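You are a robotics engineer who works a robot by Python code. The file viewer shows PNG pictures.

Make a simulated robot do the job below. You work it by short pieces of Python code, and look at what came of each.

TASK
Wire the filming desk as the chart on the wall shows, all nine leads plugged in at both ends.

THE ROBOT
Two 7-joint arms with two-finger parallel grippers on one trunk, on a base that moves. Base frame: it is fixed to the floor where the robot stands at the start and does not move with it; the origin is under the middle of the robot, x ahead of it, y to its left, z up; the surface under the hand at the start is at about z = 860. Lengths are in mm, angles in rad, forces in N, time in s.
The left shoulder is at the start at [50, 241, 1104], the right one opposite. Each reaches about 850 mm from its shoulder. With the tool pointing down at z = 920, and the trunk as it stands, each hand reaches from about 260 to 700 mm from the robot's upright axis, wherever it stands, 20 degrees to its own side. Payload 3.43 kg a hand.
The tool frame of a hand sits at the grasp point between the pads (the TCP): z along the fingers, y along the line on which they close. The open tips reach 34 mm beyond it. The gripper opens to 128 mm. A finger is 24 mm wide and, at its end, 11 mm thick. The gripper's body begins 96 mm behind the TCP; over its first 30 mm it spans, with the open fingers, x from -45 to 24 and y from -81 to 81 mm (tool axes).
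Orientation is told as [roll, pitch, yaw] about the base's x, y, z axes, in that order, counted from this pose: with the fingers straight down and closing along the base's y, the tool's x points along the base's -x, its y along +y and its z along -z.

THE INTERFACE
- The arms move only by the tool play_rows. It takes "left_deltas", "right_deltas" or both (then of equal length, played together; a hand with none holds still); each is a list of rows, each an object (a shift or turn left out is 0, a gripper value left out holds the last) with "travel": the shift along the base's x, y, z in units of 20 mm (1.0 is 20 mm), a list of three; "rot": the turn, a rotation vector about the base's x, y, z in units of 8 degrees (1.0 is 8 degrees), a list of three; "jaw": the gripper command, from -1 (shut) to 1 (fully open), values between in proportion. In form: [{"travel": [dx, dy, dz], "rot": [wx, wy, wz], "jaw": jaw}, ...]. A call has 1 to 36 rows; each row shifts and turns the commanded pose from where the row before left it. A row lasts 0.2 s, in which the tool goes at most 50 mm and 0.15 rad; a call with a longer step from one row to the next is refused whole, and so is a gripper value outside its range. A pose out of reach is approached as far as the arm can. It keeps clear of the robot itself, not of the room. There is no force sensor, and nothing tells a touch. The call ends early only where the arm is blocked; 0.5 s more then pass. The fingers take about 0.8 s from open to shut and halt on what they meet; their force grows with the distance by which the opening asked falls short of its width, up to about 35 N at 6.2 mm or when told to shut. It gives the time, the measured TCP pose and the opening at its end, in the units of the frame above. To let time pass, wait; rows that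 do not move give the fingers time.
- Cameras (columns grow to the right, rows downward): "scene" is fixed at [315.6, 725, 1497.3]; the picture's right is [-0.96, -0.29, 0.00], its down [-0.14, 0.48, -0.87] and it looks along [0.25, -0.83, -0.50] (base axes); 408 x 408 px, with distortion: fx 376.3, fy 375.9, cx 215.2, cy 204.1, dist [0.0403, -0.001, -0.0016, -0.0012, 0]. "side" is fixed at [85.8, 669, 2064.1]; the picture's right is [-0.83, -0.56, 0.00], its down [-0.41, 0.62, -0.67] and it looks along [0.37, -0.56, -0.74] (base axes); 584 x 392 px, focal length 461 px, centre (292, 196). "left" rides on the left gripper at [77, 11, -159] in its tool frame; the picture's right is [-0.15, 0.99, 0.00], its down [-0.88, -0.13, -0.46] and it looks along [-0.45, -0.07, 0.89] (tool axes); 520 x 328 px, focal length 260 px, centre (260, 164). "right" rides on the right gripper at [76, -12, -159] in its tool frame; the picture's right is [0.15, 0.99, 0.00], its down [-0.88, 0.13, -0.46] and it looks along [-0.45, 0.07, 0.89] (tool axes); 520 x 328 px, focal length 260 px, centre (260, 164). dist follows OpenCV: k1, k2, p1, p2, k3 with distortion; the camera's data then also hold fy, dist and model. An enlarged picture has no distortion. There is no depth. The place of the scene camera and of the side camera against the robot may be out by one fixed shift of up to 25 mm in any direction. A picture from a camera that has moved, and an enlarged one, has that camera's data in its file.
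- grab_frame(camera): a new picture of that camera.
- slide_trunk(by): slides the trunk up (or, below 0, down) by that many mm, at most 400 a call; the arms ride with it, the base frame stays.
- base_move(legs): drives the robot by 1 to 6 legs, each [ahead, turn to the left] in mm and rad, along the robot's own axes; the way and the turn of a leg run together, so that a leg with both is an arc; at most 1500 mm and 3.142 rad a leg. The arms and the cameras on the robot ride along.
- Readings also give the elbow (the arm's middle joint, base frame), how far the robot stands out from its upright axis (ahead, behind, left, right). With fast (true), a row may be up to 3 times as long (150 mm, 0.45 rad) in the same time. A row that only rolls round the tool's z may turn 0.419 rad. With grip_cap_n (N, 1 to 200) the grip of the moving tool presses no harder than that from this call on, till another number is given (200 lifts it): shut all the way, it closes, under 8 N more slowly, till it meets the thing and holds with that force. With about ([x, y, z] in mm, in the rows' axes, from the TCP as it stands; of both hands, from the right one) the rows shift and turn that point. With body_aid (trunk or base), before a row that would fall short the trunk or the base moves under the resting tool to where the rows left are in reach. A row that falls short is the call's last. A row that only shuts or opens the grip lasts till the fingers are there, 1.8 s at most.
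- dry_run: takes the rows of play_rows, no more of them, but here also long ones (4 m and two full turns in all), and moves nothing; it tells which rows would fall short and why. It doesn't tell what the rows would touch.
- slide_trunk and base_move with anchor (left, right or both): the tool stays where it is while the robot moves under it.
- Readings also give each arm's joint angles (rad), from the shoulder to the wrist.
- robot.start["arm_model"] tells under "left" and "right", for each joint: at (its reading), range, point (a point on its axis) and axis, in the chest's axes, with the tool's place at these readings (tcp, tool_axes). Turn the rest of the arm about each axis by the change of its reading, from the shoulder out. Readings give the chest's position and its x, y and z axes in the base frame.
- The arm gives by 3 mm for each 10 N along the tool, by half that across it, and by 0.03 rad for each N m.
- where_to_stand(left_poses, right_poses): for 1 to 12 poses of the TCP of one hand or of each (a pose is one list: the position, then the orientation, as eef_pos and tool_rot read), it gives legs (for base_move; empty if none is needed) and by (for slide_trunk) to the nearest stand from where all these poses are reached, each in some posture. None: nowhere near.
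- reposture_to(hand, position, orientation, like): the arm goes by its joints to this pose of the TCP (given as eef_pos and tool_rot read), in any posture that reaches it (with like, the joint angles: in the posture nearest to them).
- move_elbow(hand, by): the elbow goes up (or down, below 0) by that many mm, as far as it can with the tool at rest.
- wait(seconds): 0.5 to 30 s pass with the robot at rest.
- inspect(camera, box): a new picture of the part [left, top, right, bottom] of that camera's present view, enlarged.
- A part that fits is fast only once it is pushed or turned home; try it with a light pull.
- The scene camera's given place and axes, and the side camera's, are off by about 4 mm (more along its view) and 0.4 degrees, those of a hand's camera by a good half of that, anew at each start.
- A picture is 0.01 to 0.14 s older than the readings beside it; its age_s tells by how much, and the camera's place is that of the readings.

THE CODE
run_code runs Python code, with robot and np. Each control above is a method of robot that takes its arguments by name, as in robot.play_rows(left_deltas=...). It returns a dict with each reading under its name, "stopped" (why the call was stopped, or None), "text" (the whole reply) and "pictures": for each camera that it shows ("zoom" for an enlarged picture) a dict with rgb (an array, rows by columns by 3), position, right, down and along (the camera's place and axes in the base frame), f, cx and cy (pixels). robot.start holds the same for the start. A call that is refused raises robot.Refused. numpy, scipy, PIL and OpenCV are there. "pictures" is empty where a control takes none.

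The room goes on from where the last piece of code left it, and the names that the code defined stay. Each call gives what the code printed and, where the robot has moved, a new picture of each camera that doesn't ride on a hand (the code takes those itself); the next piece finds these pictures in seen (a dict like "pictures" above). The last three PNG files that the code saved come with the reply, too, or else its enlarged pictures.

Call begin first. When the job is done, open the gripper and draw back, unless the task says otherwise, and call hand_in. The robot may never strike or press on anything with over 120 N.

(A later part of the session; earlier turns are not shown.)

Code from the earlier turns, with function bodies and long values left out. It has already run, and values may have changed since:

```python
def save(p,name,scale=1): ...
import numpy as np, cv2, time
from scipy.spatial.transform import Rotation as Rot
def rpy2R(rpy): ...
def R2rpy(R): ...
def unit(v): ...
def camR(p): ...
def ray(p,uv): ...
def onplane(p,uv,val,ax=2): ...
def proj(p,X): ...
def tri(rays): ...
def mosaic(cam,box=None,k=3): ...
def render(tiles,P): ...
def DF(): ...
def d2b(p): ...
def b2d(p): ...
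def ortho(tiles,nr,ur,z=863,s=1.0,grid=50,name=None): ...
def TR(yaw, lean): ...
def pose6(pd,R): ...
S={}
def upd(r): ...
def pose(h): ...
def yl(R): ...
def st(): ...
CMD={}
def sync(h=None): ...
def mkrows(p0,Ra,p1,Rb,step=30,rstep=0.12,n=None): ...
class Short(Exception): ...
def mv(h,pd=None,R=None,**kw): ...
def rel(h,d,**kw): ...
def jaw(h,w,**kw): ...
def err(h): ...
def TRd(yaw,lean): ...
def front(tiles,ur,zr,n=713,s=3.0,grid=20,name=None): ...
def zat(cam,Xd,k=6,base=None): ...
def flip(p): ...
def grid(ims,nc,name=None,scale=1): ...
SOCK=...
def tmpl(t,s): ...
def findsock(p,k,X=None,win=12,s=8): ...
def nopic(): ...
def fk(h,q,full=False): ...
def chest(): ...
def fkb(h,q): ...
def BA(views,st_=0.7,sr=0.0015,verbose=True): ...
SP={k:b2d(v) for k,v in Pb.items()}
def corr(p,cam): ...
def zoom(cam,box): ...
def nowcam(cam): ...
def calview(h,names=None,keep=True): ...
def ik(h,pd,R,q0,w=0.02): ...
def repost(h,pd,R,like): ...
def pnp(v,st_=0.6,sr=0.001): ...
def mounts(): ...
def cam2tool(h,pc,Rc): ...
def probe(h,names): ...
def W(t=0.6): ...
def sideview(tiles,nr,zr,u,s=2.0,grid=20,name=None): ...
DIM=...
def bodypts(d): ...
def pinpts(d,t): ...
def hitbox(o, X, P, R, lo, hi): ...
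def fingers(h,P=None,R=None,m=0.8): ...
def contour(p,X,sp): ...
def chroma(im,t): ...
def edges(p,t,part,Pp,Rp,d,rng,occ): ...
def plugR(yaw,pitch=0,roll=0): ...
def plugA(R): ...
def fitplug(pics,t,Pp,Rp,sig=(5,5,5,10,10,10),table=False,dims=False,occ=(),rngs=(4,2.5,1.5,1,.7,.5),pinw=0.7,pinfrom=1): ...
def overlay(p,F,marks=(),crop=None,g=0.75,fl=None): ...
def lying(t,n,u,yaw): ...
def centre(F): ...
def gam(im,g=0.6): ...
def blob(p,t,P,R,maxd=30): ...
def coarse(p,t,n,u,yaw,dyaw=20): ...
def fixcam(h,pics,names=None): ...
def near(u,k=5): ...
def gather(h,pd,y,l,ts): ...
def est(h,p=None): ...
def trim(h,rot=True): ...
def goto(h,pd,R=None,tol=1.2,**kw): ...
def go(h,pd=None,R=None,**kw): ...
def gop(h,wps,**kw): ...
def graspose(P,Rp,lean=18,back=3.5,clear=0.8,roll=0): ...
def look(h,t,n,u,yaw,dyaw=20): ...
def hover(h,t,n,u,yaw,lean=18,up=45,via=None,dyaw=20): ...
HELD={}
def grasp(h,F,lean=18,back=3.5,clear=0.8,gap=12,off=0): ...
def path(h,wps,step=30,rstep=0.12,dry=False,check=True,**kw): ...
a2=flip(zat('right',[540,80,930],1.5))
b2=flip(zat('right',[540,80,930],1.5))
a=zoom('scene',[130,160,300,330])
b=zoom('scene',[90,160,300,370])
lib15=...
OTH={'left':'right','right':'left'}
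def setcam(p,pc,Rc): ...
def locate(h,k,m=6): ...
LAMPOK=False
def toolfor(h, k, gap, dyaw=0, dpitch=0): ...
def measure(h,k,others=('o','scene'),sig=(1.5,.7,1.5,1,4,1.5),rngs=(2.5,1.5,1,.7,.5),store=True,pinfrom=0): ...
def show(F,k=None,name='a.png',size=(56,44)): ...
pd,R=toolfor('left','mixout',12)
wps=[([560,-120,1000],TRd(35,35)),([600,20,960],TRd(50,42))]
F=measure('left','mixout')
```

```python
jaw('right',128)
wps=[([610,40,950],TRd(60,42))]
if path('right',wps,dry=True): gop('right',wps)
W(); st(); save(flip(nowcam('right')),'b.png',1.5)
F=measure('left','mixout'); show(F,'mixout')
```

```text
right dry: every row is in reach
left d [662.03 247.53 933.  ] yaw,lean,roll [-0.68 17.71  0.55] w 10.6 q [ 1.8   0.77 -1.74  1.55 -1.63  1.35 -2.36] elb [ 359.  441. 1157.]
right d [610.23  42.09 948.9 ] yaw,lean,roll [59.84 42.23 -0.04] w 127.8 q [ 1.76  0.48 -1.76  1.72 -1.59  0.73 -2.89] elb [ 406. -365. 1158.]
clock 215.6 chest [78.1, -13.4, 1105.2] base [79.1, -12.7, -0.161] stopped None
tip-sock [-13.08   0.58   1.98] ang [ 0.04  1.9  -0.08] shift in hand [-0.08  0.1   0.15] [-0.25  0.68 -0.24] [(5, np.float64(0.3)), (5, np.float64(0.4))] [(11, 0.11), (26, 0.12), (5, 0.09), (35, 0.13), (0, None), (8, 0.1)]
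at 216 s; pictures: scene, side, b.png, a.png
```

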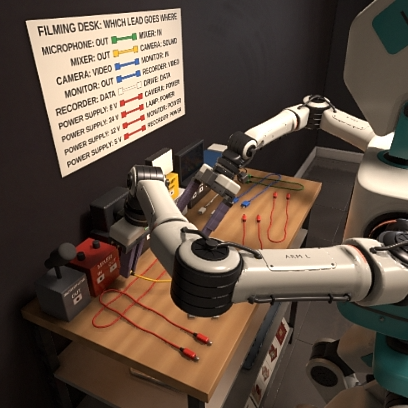

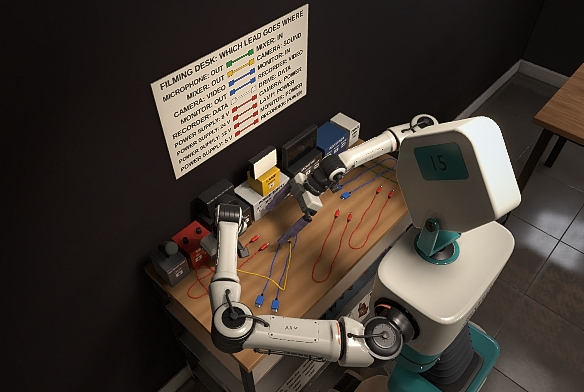

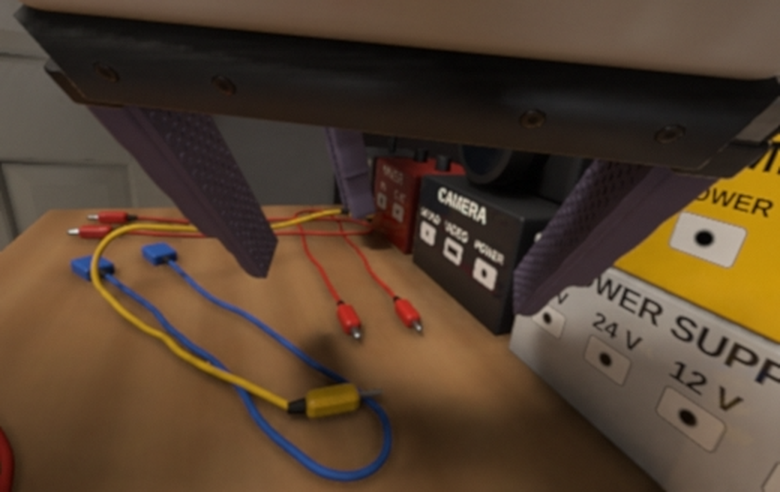

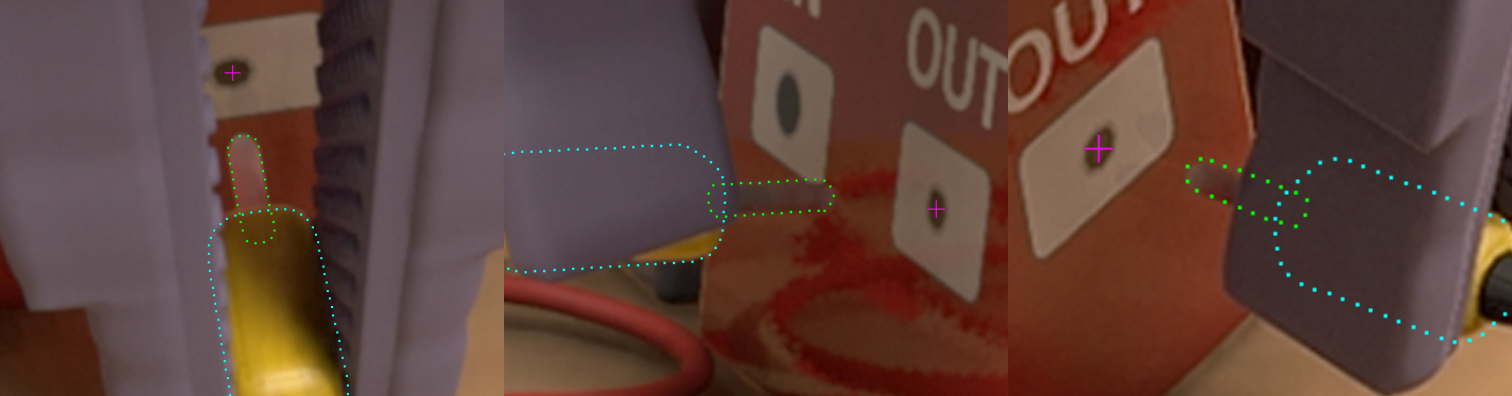

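```python
lib16=r'''
def tipnow(h,k,names=None,gain=0.0):
    v=calview(h,names or near(SP[k][1],7),keep=False); pc,Rc,x,mm=pnp(v); Pt,Rt=cam2tool(h,pc,Rc); H=HELD[h]
    R=Rt@H['R']; tip=b2d(Pt+Rt@H['P']+R[:,0]*DIM[H['t']][4])-SP[k]; lag=b2d(Pt-CMD[h][0])
    if gain:
        p,Rr=CMD[h]; CMD[h]=(p+gain*(Pt-p),Rot.from_rotvec(gain*Rot.from_matrix(Rt@Rr.T).as_rotvec()).as_matrix()@Rr)
    print('  tip',tip,'ang',plugA(R).round(1),'lag',lag,len(v['obs']),round(float(mm),1)); return tip,lag,list(v['obs'])
def aim(h,k,gap,step=3,off=(0,0),dpitch=0):
    pd,R=toolfor(h,k,gap,dpitch=dpitch); mv(h,pd+[0,off[0],off[1]],R,step=step,rstep=0.03,check=False); W(.5)
'''
exec(lib16)
h='left';k='mixout'
aim(h,k,7); tipnow(h,k,gain=.5)
aim(h,k,4); tipnow(h,k,gain=.4)
aim(h,k,1.5); tipnow(h,k,gain=.3)
for g in(-1.5,-3.5):
    aim(h,k,g,step=1.5); tip,lag,_=tipnow(h,k)
    if lag[0]<-1.5: break
F=measure(h,k,store=False); show(F,k)
```

```text
tip [-7.39 -1.05  0.98] ang [ 0.1  0.  -0.1] lag [-0.39 -1.03  0.97] 5 0.2
  tip [-3.7  -0.17  0.9 ] ang [ 0.1 -0.1 -0.1] lag [ 0.34 -0.15  0.95] 5 0.4
  tip [-1.49 -0.25 -0.16] ang [ 0.1 -0.1 -0.2] lag [ 0.04 -0.22 -0.12] 5 0.1
  tip [2.03 0.06 0.34] ang [ 0.1 -0.2 -0.2] lag [0.62 0.1  0.44] 5 0.5
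  tip [2.93 0.09 0.37] ang [ 0.  -0.1 -0.2] lag [-0.53  0.17  0.42] 5 0.5
tip-sock [ 1.48  0.11 -0.38] ang [-1.02 -5.88 -0.43] shift in hand [-1.37  0.28  0.66] [-0.2   5.81 -1.01] [(5, np.float64(0.5)), (3, np.float64(0.2))] [(11, 0.23), (22, 0.1), (0, None), (26, 0.19), (4, 1.05), (5, 0.09)]
at 222 s; pictures: scene, side, a.png
```

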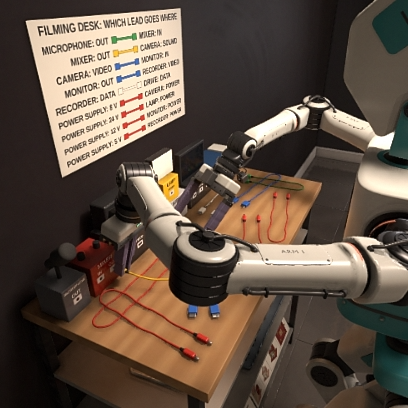

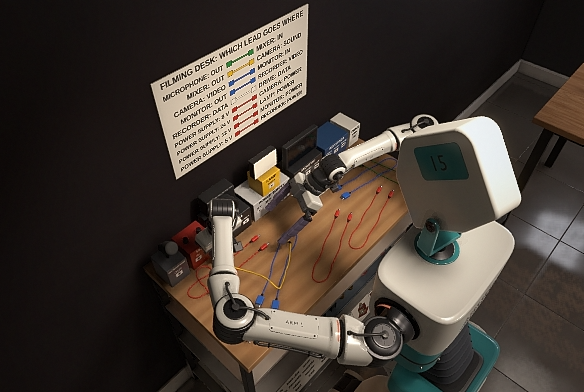

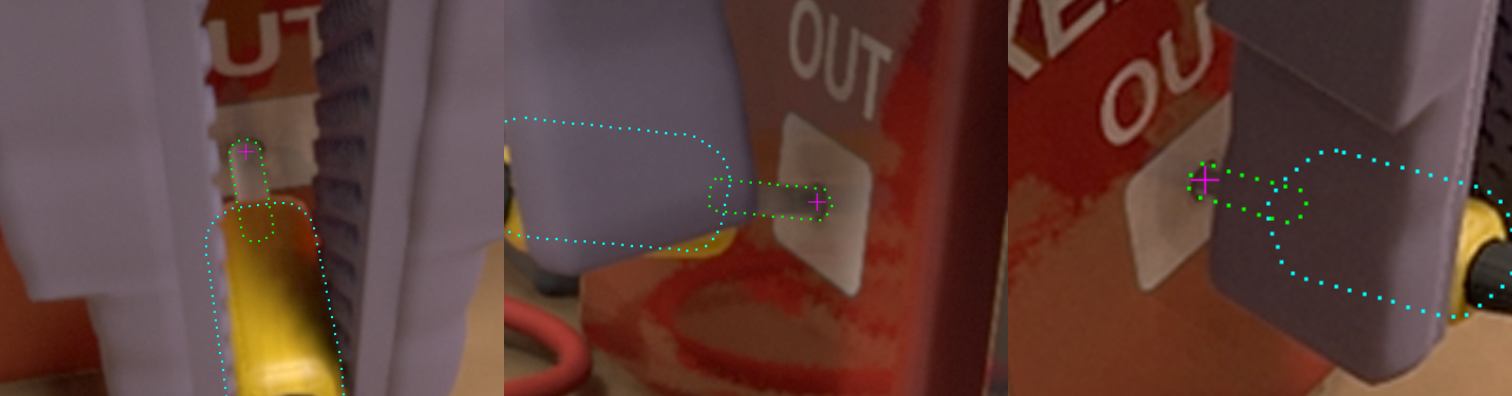

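```python
lib17=r'''
def heldF(h,k):
    H=HELD[h]; pc,Rc,ob,mm=locate(h,k); Pt,Rt=cam2tool(h,pc,Rc); return dict(P=Pt+Rt@H['P'],R=Rt@H['R'],d=DIM[H['t']],t=H['t']),pc,Rc
def seatF(k,back=0):
    t=SOCK[k][1]; return dict(P=d2b(SP[k]-[back,0,0]),R=plugR(0),d=DIM[t],t=t)
def peek(h,k,name='a.png',F=None,cams=('own','o','scene'),size=(56,44)):
    G,pc,Rc=heldF(h,k) if F is None else (F,)+locate(h,k)[:2]; ims=[]; c=G['P']-G['R'][:,0]*6
    for cam in cams:
        if cam=='own': z=setcam(zat(h,b2d(c),3.6),pc,Rc)
        elif cam=='o':
            p2,R2,_,_=locate(OTH[h],k,7); z=setcam(zat(OTH[h],b2d(c),float(np.clip(np.linalg.norm(c-p2)/60,3,6))),p2,R2)
        else: z=zat(cam,b2d(c),6)
        ims.append(overlay(z,G,marks=[d2b(SP[k])],crop=(c,size)))
    if name: grid(ims,3,name)
    return ims
'''
exec(lib17)
for g in(-6,-9,-12,-14,-15.5):
    aim(h,k,g,step=1.5); tip,lag,_=tipnow(h,k)
    if lag[0]<-2: break
peek(h,k)
```

```text
tip [4.18 0.09 0.31] ang [ 0.1 -0.1 -0.1] lag [-1.76  0.12  0.37] 5 0.5
  tip [7.36 0.   0.28] ang [ 0.3 -0.3 -0. ] lag [-1.45 -0.14  0.51] 4 0.6
  tip [8.34 0.06 0.23] ang [ 0.1 -0.4 -0.1] lag [-3.41 -0.    0.52] 4 0.2
at 225 s; pictures: scene, side, a.png
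```

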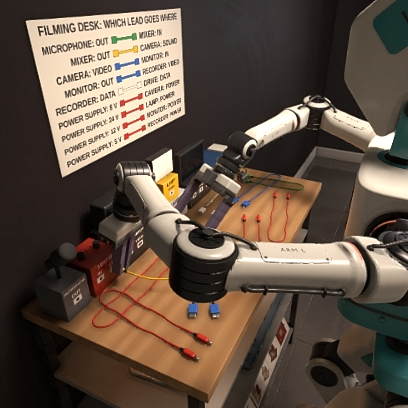

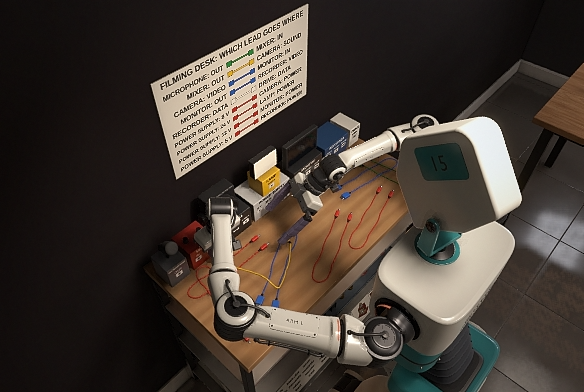

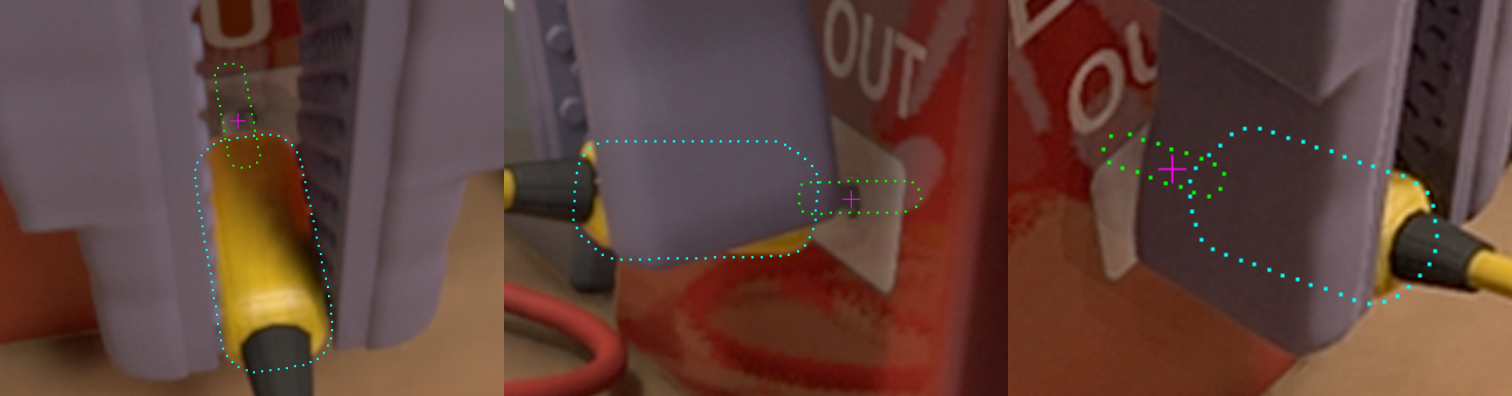

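```python
def devshift(k,cams=('scene','side')):
    out=[]
    for c in cams:
        z=zat(c,SP[k],6); sc,Y,uv,im=findsock(z,k); out.append((c,round(float(sc),2),(Y-SP[k]).round(2)))
    return out
nm=['camsnd','camvid','campow','mic','v8']
for g in(-13.5,-15,-16.5,-18):
    aim(h,k,g,step=1.5); tip,lag,_=tipnow(h,k,nm); print(devshift('mixin'))
    if lag[0]<-6 or tip[0]>13.6: break
peek(h,k)
```

```text
tip [9.   0.01 0.2 ] ang [ 0.2 -0.7  0. ] lag [-4.12 -0.17  0.65] 4 0.3
[('scene', 0.9, array([ 0.  , -0.06, -0.05])), ('side', 0.91, array([ 0.  ,  0.08, -0.01]))]
  tip [ 9.59 -0.01  0.21] ang [ 0.2 -0.8  0. ] lag [-4.99 -0.14  0.71] 4 0.5
[('scene', 0.9, array([ 0.  , -0.05, -0.05])), ('side', 0.91, array([ 0.  ,  0.08, -0.  ]))]
  tip [12.3   0.06  0.08] ang [ 0.1 -0.6 -0.1] lag [-3.86  0.1   0.49] 4 0.6
[('scene', 0.9, array([ 0.  , -0.05, -0.05])), ('side', 0.91, array([0.  , 0.08, 0.  ]))]
  tip [13.67 -0.03 -0.  ] ang [ 0.2 -0.9 -0.1] lag [-3.83 -0.12  0.59] 4 0.3
[('scene', 0.91, array([ 0.  , -0.05, -0.05])), ('side', 0.92, array([0.  , 0.07, 0.01]))]
at 229 s; pictures: scene, side, a.png
```

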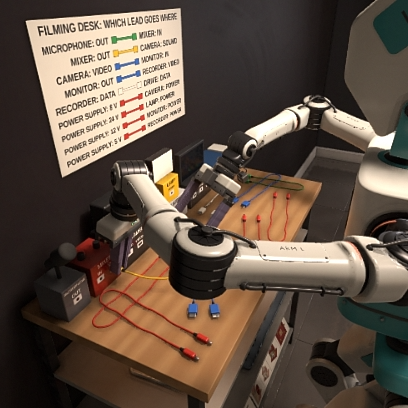

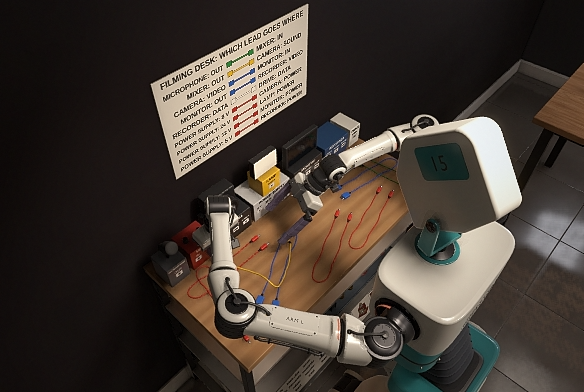

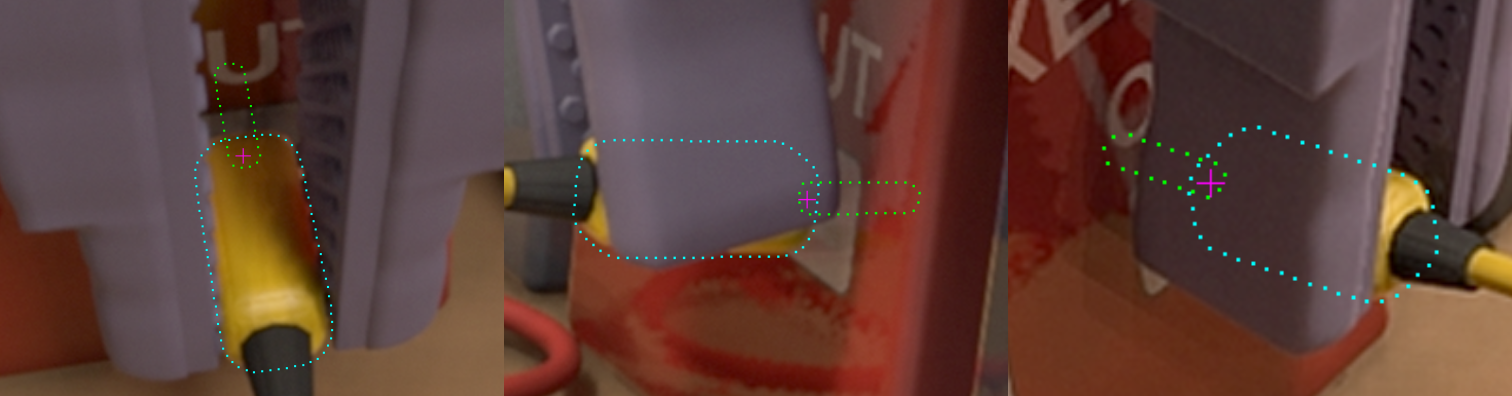

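```python
for g in(-20,-16,-14,-12.3):
    aim(h,k,g,step=1.5); print(g,end=''); tip,lag,_=tipnow(h,k,nm)
aim(h,k,-18.5,step=1.5); tipnow(h,k,nm); aim(h,k,-14.5,step=1.5); tipnow(h,k,nm)
jaw(h,24); W(.5)
rel(h,[-8,0,25],step=8); jaw(h,70); rel(h,[-25,0,25],step=15); W()
peek(h,k,F=seatF(k)); st()
```

```text
-20  tip [13.69  0.   -0.03] ang [ 0.3 -1.2  0. ] lag [-5.65 -0.18  0.75] 4 0.1
-16  tip [13.74  0.04  0.02] ang [ 0.2 -0.4 -0.1] lag [-2.02 -0.05  0.3 ] 4 0.5
-14  tip [13.73 -0.02  0.09] ang [ 0.2  0.  -0. ] lag [-0.28 -0.13  0.07] 4 0.2
-12.3  tip [13.72 -0.05  0.1 ] ang [ 0.2  0.1 -0.1] lag [ 1.33 -0.16 -0.  ] 4 0.4
  tip [13.75 -0.04  0.02] ang [ 0.2 -0.6 -0. ] lag [-4.42 -0.17  0.4 ] 4 0.2
  tip [13.76 -0.02  0.04] ang [ 0.2 -0.2 -0.1] lag [-0.61 -0.11  0.2 ] 4 0.2
left d [658.39 246.85 980.2 ] yaw,lean,roll [-0.99 15.58  0.33] w 70.2 q [ 1.87  0.74 -1.69  1.49 -1.55  1.47 -2.41] elb [ 363.  433. 1174.]
right d [610.57  41.84 949.2 ] yaw,lean,roll [60.26 42.28 -0.08] w 127.8 q [ 1.76  0.48 -1.75  1.72 -1.58  0.73 -2.91] elb [ 408. -370. 1157.]
clock 241.2 chest [78.7, -13.3, 1107.1] base [79.1, -12.7, -0.161] stopped None
at 241 s; pictures: scene, side, a.png
```

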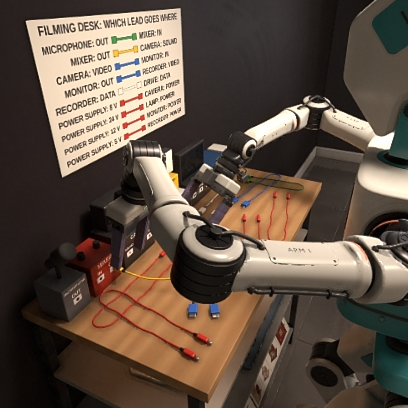

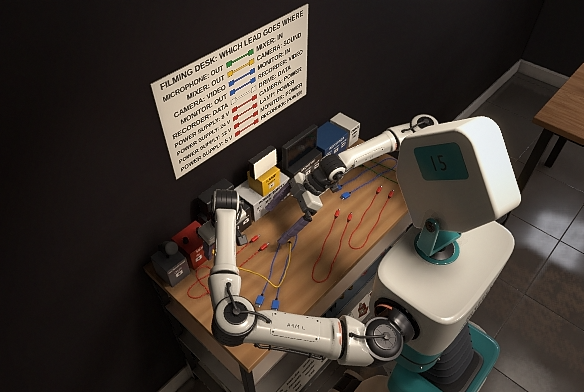

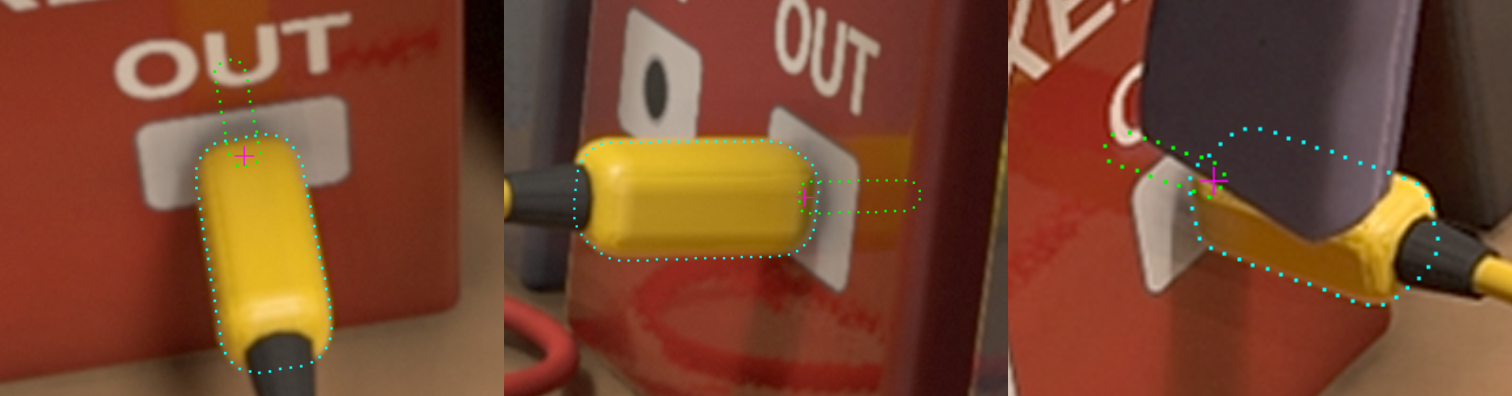

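```python
lib18=r'''
DONE=['mixout']
def survey(h,nr,ur,pd=None,lean=0,yaw=0,name='a.png',s=2.0,k=2.5,z=865):
    if pd is not None: jaw(h,128); go(h,pd,TRd(yaw,lean)); W(.5)
    base=nowcam(h); uv=proj(base,d2b([[n,u,z] for n in nr for u in ur])); box=[max(0,uv[:,0].min()),max(0,uv[:,1].min()),min(520,uv[:,0].max()),min(235,uv[:,1].max())]
    tl=mosaic(h,box,k); return ortho(tl,nr,ur,z=z,s=s,name=name)
def free(skip=()): return [s for s in SOCK if s not in DONE and s not in skip and (s!='lamp' or LAMPOK)]
def near(u,k=5): return sorted([s for s in free() if s!='lamp'],key=lambda s:abs(SP[s][1]-u))[:k]
'''
exec(lib18)
gop('right',[([580,-60,1010],TRd(40,35)),([520,-330,1080],TRd(0,20))])
go('left',[600,200,1060],TRd(0,10))
im=survey('left',(370,730),(-120,400),pd=[630,130,1130],lean=0,s=2.6); st()
```

```text
left d [ 628.93  130.51 1129.9 ] yaw,lean,roll [ 0.06 -0.17  0.11] w 127.4 q [ 2.07  0.21 -1.59  0.82 -1.26  1.96 -2.48] elb [ 401.  286. 1247.]
right d [ 521.06 -327.51 1080.2 ] yaw,lean,roll [-0.11 20.17  0.  ] w 127.8 q [ 2.34  1.17 -1.81  1.94 -1.37  1.65 -2.38] elb [ 230. -517. 1198.]
clock 248.4 chest [77.2, -12.6, 1102.9] base [79.1, -12.7, -0.161] stopped None
at 248 s; pictures: scene, side, a.png
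```

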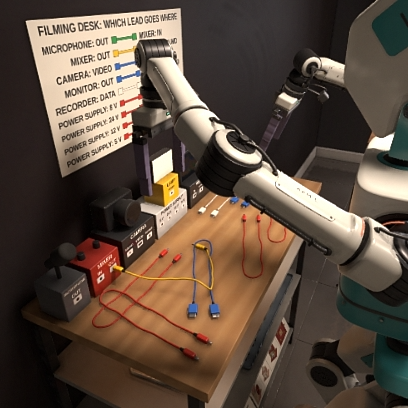

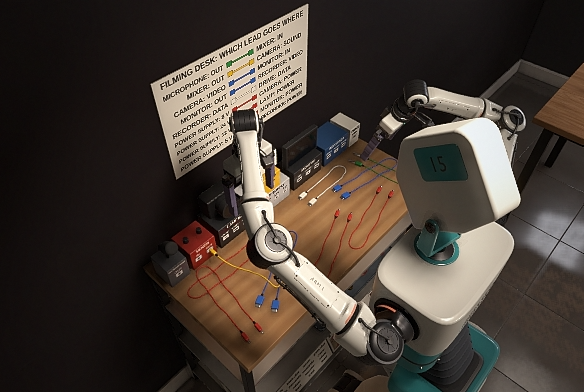

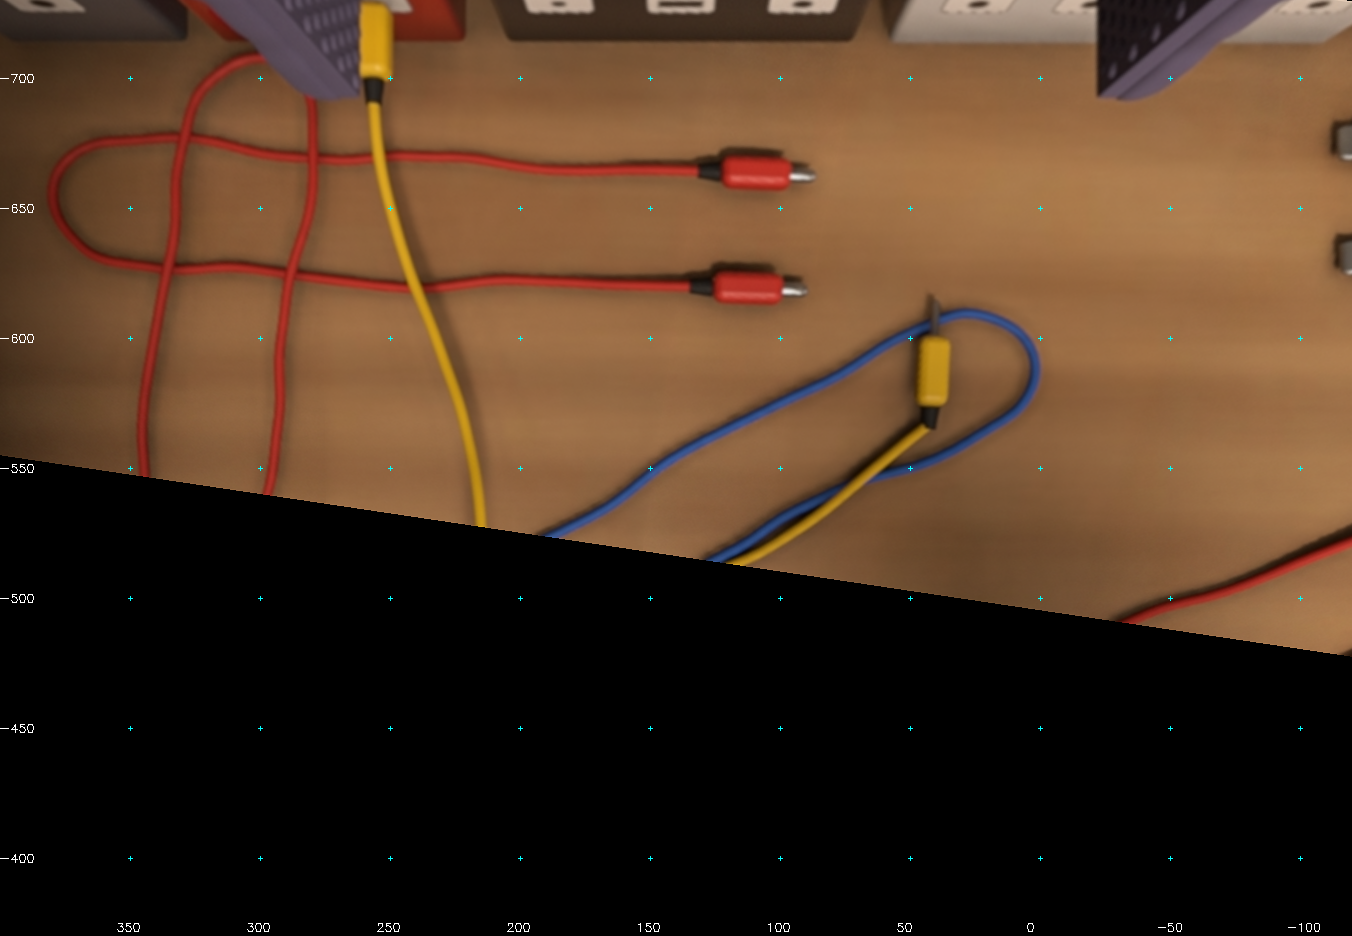

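```python
F=hover('left','y',588,41,0,via=[([570,60,1020],TRd(0,18))])
z2=zat('scene',centre(F),6); z3=zat('side',centre(F),6)
F2=fitplug([F['pic'],z2,z3],'y',F['P'],F['R'],occ=fingers('left'),sig=(3,3,3,5,8,5)); print(centre(F2),plugA(F2['R']),F2['q'])
grid([overlay(p,F2,crop=(F['P'],(56,56))) for p in (F['pic'],z2,z3)],3,'a.png')
```

```text
plug y [585.86  42.47 866.58] -3.3 iou 0.87 [(69, 0.03), (30, 0.18)]
[585.81  42.45 866.76] [-3.32 -0.5  -0.45] [(69, 0.04), (30, 0.17), (49, 0.13), (0, None), (44, 0.26), (0, None)]
at 252 s; pictures: scene, side, a.png
```

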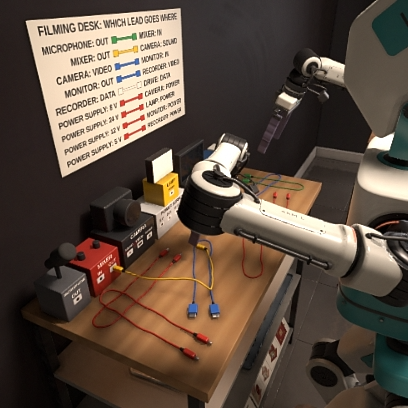

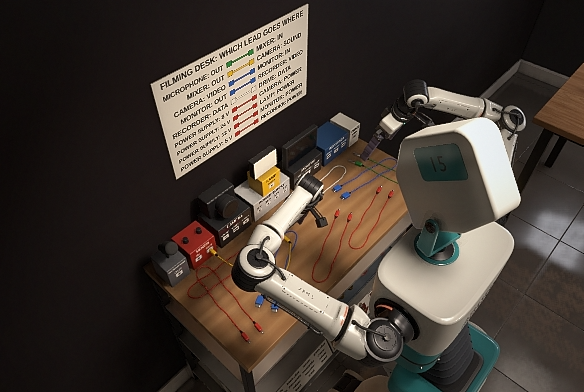

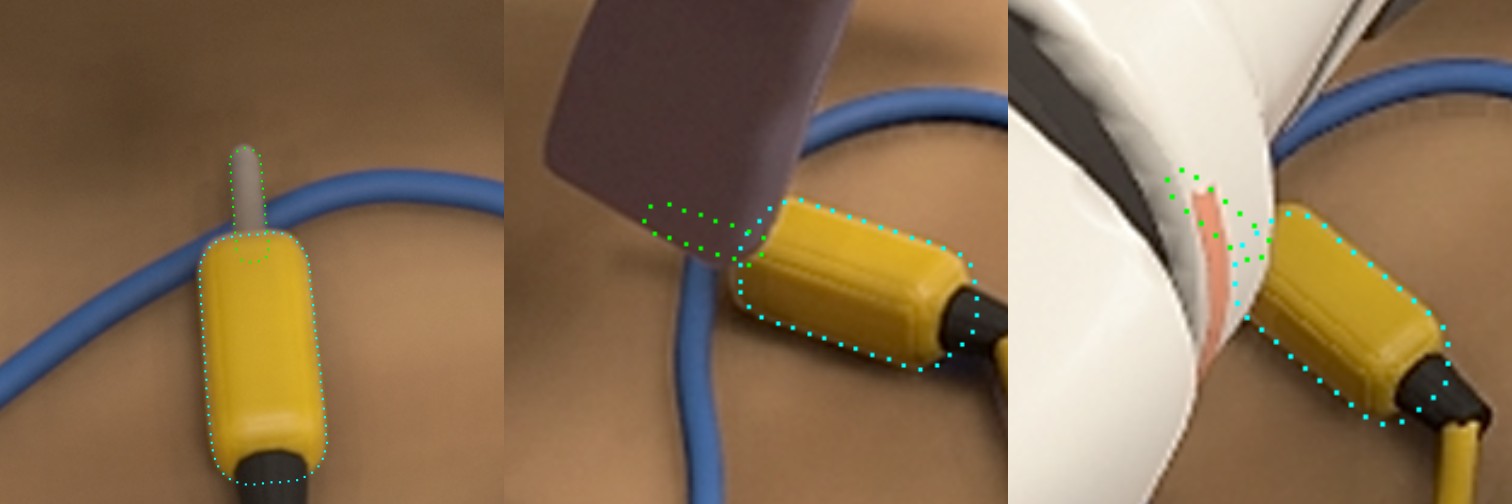

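```python
lib19=r'''
def qnow(h): return np.array(S[h+'_joint angles'])
def observer(o,k,yaws=(60,52,45,38,30,22),du=205,n=610,via=True):
    sg=1 if o=='right' else -1; jaw(o,128); z=SP[k][2]+50
    for y in yaws:
        R=TRd(sg*y,42); fw=np.array([np.cos(np.radians(y+6)),sg*np.sin(np.radians(y+6)),0]); pd=np.array([705,SP[k][1],z])-fw*225; pd[0]=min(pd[0],n)
        wps=[([min(pd[0],580),pd[1]-sg*30,max(z+50,min(1050,b2d(CMD[o][0])[2]))],TRd(sg*min(y,40),35)),(pd,R)] if via else [(pd,R)]
        p,Rr=CMD[o]; rows=[]
        for a,b in wps: rows+=mkrows(p,Rr,d2b(a),b,60,.2); p,Rr=d2b(a),b
        if 'every row is in reach' in robot.dry_run(**{o+'_deltas':rows})['text']:
            gop(o,wps); W(.5); trim(o); print('observer',pd,y,qnow(o)); return True
    print('no observer pose'); return False
def present(h,k,via=(),gap=12,up=25):
    pd,R=toolfor(h,k,gap); gop(h,list(via)+[(pd+[-35,0,up],R)],step=18); trim(h); go(h,pd,R,step=10); W(.5)
def insert(h,k,maxlag=8.5):
    t=HELD[h]['t']; Pn=DIM[t][4]; nm=[s for s in near(SP[k][1],8) if s!=k][:7]
    aim(h,k,7); tip,lag,seen_=tipnow(h,k,nm,gain=.5)
    if len(seen_)>=4: nm=seen_
    for tr in range(4):
        aim(h,k,4.2); tipnow(h,k,nm,gain=.4)
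        aim(h,k,1.5); tip,lag,_=tipnow(h,k,nm,gain=.3)
        if np.hypot(tip[1],tip[2])<0.8: break
    g=-1.5; last=-9
    while True:
        aim(h,k,g,step=1.5); tip,lag,_=tipnow(h,k,nm)
        if tip[0]<1.8 and lag[0]<-2.8: print('MISSED'); aim(h,k,6); return False
        if tip[0]>Pn-0.9 and tip[0]-last<0.25 and lag[0]<-4.5: break
        if lag[0]<-maxlag or tip[0]>Pn+2: print('STUCK or SLIPPED'); aim(h,k,-tip[0]-1); return False
        last=tip[0]; g-=2 if (tip[0]<3 or tip[0]>Pn-2 or lag[0]<-4) else 3
    home=tip[0]
    aim(h,k,-home+1.6,step=1.5); tip,lag,_=tipnow(h,k,nm); ok=home-tip[0]<0.3
    aim(h,k,-home-4.5,step=1.5); aim(h,k,-home-.5,step=1.5); tip,lag,_=tipnow(h,k,nm); print('home',round(home,2),'of',Pn,'holds' if ok else 'CAME OUT on the pull'); return ok
def release(h,k,gap=10,wide=70):
    jaw(h,DIM[HELD[h]['t']][1]+gap); W(.5); rel(h,[-8,0,25],step=8,check=False); jaw(h,wide); rel(h,[-25,0,25],step=15,check=False); W(.5); trim(h); HELD.pop(h)
    if k not in DONE: DONE.append(k)
def seated(h,k,cams=('own','o'),name='a.png'):
    F=seatF(k,.25); pics=[]; c=b2d(F['P'])-[10,0,0]; occ=[]
    for cam in cams:
        cam={'own':h,'o':OTH[h]}.get(cam,cam)
        if cam in OTH:
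            pc,Rc,_,_=locate(cam,k,7); pics.append(setcam(zat(cam,c,float(np.clip(np.linalg.norm(d2b(c)-pc)/60,3,6))),pc,Rc)); occ+=fingers(cam)
        else: pics.append(zat(cam,c,6))
    G=fitplug(pics,F['t'],F['P'],F['R'],sig=(3,.3,.3,3,2,2),pinw=0,occ=occ,rngs=(2,1.2,.7,.5)); print(k,'seat',b2d(G['P'])-SP[k],plugA(G['R']),G['q'])
    ims=[overlay(p,F,crop=(d2b(c),(48,36))) for p in pics]
    if name: grid(ims,3,name)
    return ims
'''
exec(lib19)
h='left';k='camsnd'
G=grasp(h,F,gap=9); rel(h,[0,0,30],step=10)
present(h,k,via=[([570,90,980],TRd(0,18))])
observer('right',k)
F=measure(h,k); show(F,k)
```

```text
down [0.26 0.01 0.11]
width 10.8
in hand [-15.15  -0.82  37.02] [0.45 0.03 0.  ] [(12, 0.04), (24, 0.12)]
observer [610.   -24.15 950.7 ] 60 [ 1.76  0.67 -1.73  1.81 -1.53  0.77 -3.01]
tip-sock [-10.    -1.46  -1.45] ang [-0.11  0.51 -0.3 ] shift in hand [ 0.86  0.09 -0.55] [-0.29 -0.88 -0.23] [(4, np.float64(0.4)), (4, np.float64(0.2))] [(12, 0.16), (25, 0.11), (7, 0.09), (38, 0.05), (0, None), (14, 0.15)]
at 270 s; pictures: scene, side, a.png
```

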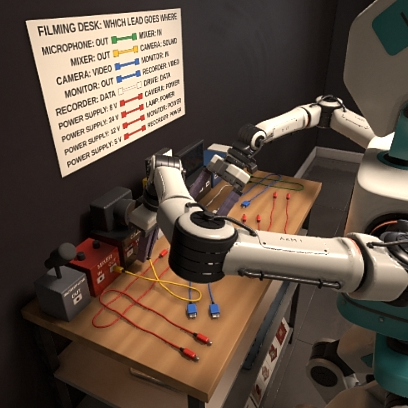

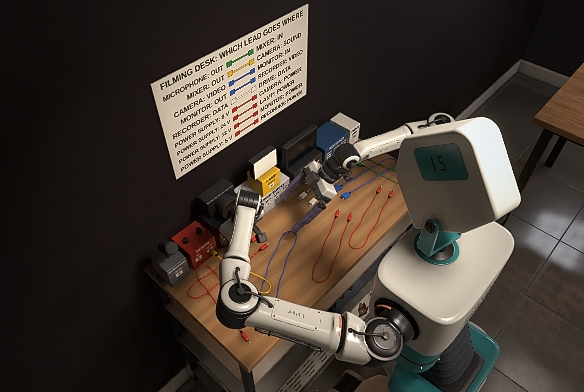

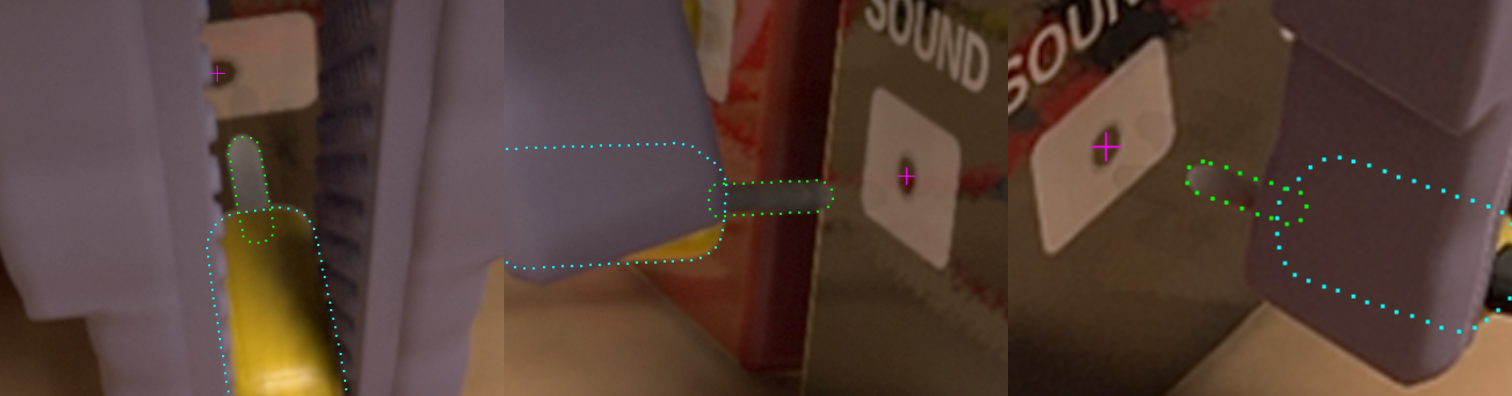

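```python
if insert(h,k):
    release(h,k); seated(h,k)
else: peek(h,k)
```

```text
tip [-7.65 -0.11 -0.48] ang [-0.1 -0.1 -0.1] lag [-0.6  -0.02 -0.42] 6 0.6
  tip [-4.68 -0.25 -0.08] ang [-0.1 -0.  -0.1] lag [-0.47 -0.18 -0.07] 6 0.5
  tip [-1.6   0.09 -0.17] ang [-0.1 -0.  -0.1] lag [-0.08  0.18 -0.14] 5 0.4
  tip [2.22 0.06 0.06] ang [-0.3  0.2  0. ] lag [ 0.59  0.26 -0.11] 6 0.5
  tip [3.74 0.03 0.02] ang [-0.3  0.3 -0. ] lag [ 0.09  0.26 -0.17] 6 0.4
  tip [4.34 0.06 0.03] ang [-0.2  0.   0.1] lag [-2.17  0.17  0.02] 6 0.5
  tip [7.29 0.02 0.  ] ang [-0.3 -0.1 -0.1] lag [-2.16  0.24  0.06] 5 0.3
  tip [ 8.91 -0.02 -0.01] ang [-0.3 -0.4  0.1] lag [-3.36  0.19  0.29] 5 0.4
  tip [10.14 -0.02 -0.01] ang [-0.3 -0.6  0.1] lag [-5.02  0.11  0.42] 6 0.5
  tip [14.02 -0.06 -0.09] ang [-0.1 -0.4  0.2] lag [-3.25 -0.12  0.2 ] 5 0.3
  tip [14.03 -0.11 -0.12] ang [-0.2 -0.7  0.1] lag [-5.1  -0.05  0.34] 5 0.7
  tip [14.05 -0.06 -0.06] ang [-0.2  0.1  0. ] lag [ 1.57  0.06 -0.13] 5 0.4
  tip [14.06 -0.06 -0.07] ang [-0.2 -0.   0. ] lag [-0.45  0.1  -0.05] 5 0.4
home 14.03 of 14.0 holds
camsnd seat [-0.35  0.15  0.14] [-0.07 -1.09  6.41] [(63, 0.08), (67, 0.05)]
at 293 s; pictures: scene, side, a.png
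```

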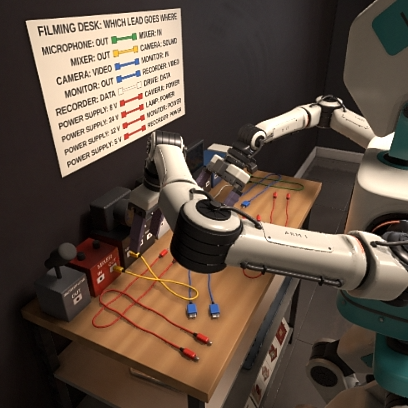

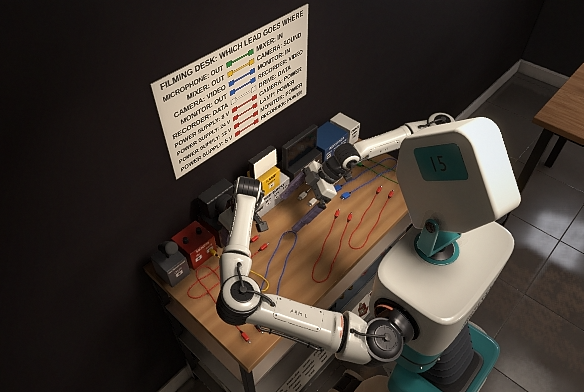

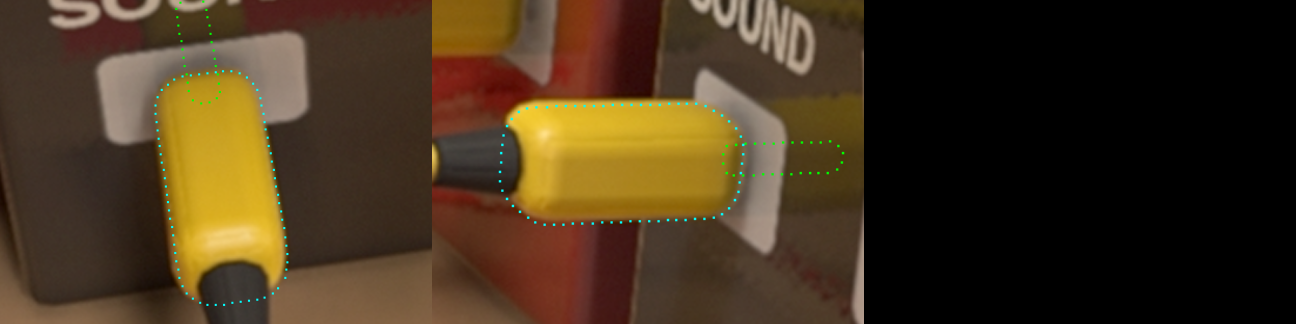

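```python
lib20=r'''
def park(h,**kw):
    sg=1 if h=='left' else -1; p=b2d(CMD[h][0]); gop(h,[([min(p[0],580),p[1],max(p[2]+40,1020)],None),([500,sg*360,1080],TRd(0,20))],**kw)
def flipwrist(h):
    sg=1 if h=='left' else -1; pd=[560,sg*190,1220]; R=TRd(-sg*30,75)
    gop(h,[([520,sg*260,1130],TRd(-sg*10,35)),(pd,R)]); q=qnow(h); print(q)
    q[4]+=np.pi if q[4]<0 else -np.pi; q[5]*=-1; q[6]+=np.pi if q[6]<0 else -np.pi
    repost(h,pd,R,q); print(qnow(h)); go(h,[520,sg*260,1130],TRd(0,25)); trim(h)
'''
exec(lib20)
park('right'); go('left',[580,200,1040],TRd(0,18)); jaw('left',128)
flipwrist('left'); st()
im=survey('left',(370,730),(-120,400),pd=[520,150,1130],lean=3,s=2.4)
```

```text
STOPPED None ['right hand out of reach, approached as far as the arm can: row 1 (row 1: joint 7 at its end (1 is at the shoulder); short by 24.0 mm and 0.017 rad)']
left d [655.87 180.94 981.2 ] yaw,lean,roll [ 0.   17.19  0.55] w 69.7 q [ 1.91  0.6  -1.74  1.51 -1.54  1.43 -2.24] elb [ 381.  398. 1189.]
right d [609.01 -23.1  951.8 ] yaw,lean,roll [59.15 41.94 -0.17] w 127.8 q [ 1.76  0.67 -1.73  1.81 -1.53  0.77 -3.01] elb [ 377. -420. 1148.]
clock 292.9 chest [77.4, -12.0, 1105.4] base [79.1, -12.7, -0.161] stopped None
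Traceback (most recent call last):
  File "code37", line 12, in <module>
    park('right'); go('left',[580,200,1040],TRd(0,18)); jaw('left',128)
    ~~~~^^^^^^^^^
Short: None
at 293 s; pictures: scene, side
```

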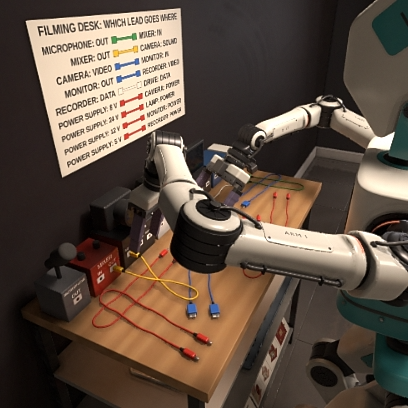

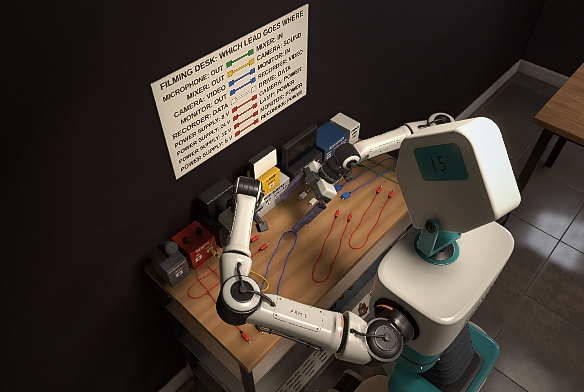

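```python
lib21=r'''
def park(h,**kw):
    sg=1 if h=='left' else -1; p=b2d(CMD[h][0]); y,l,_=yl(CMD[h][1]); gop(h,[([min(p[0],580),p[1],max(p[2]+40,1020)],TRd(y*.55,min(l,35))),([500,sg*360,1080],TRd(0,20))],**kw)
'''
exec(lib21)
park('right'); go('left',[580,200,1040],TRd(0,18)); jaw('left',128)
flipwrist('left'); st()
im=survey('left',(370,730),(-120,400),pd=[520,150,1130],lean=3,s=2.4)
```

```text
[ 2.12  1.31 -1.44  2.25 -1.75  0.84 -2.46]
[ 1.98  1.3  -1.31  2.25  1.37 -0.87  0.69]
left d [ 521.44  260.69 1131.  ] yaw,lean,roll [-0.12 24.92 -0.16] w 128.1 q [ 2.18  1.   -1.47  1.94  1.75 -1.76  0.96] elb [ 282.  491. 1214.]
right d [ 499.04 -362.99 1078.6 ] yaw,lean,roll [ 0.12 20.   -0.16] w 127.8 q [ 2.32  1.29 -1.75  1.97 -1.39  1.72 -2.46] elb [ 209. -535. 1174.]
clock 308.2 chest [77.7, -12.5, 1104.8] base [79.1, -12.7, -0.161] stopped None
at 310 s; pictures: scene, side, a.png
```

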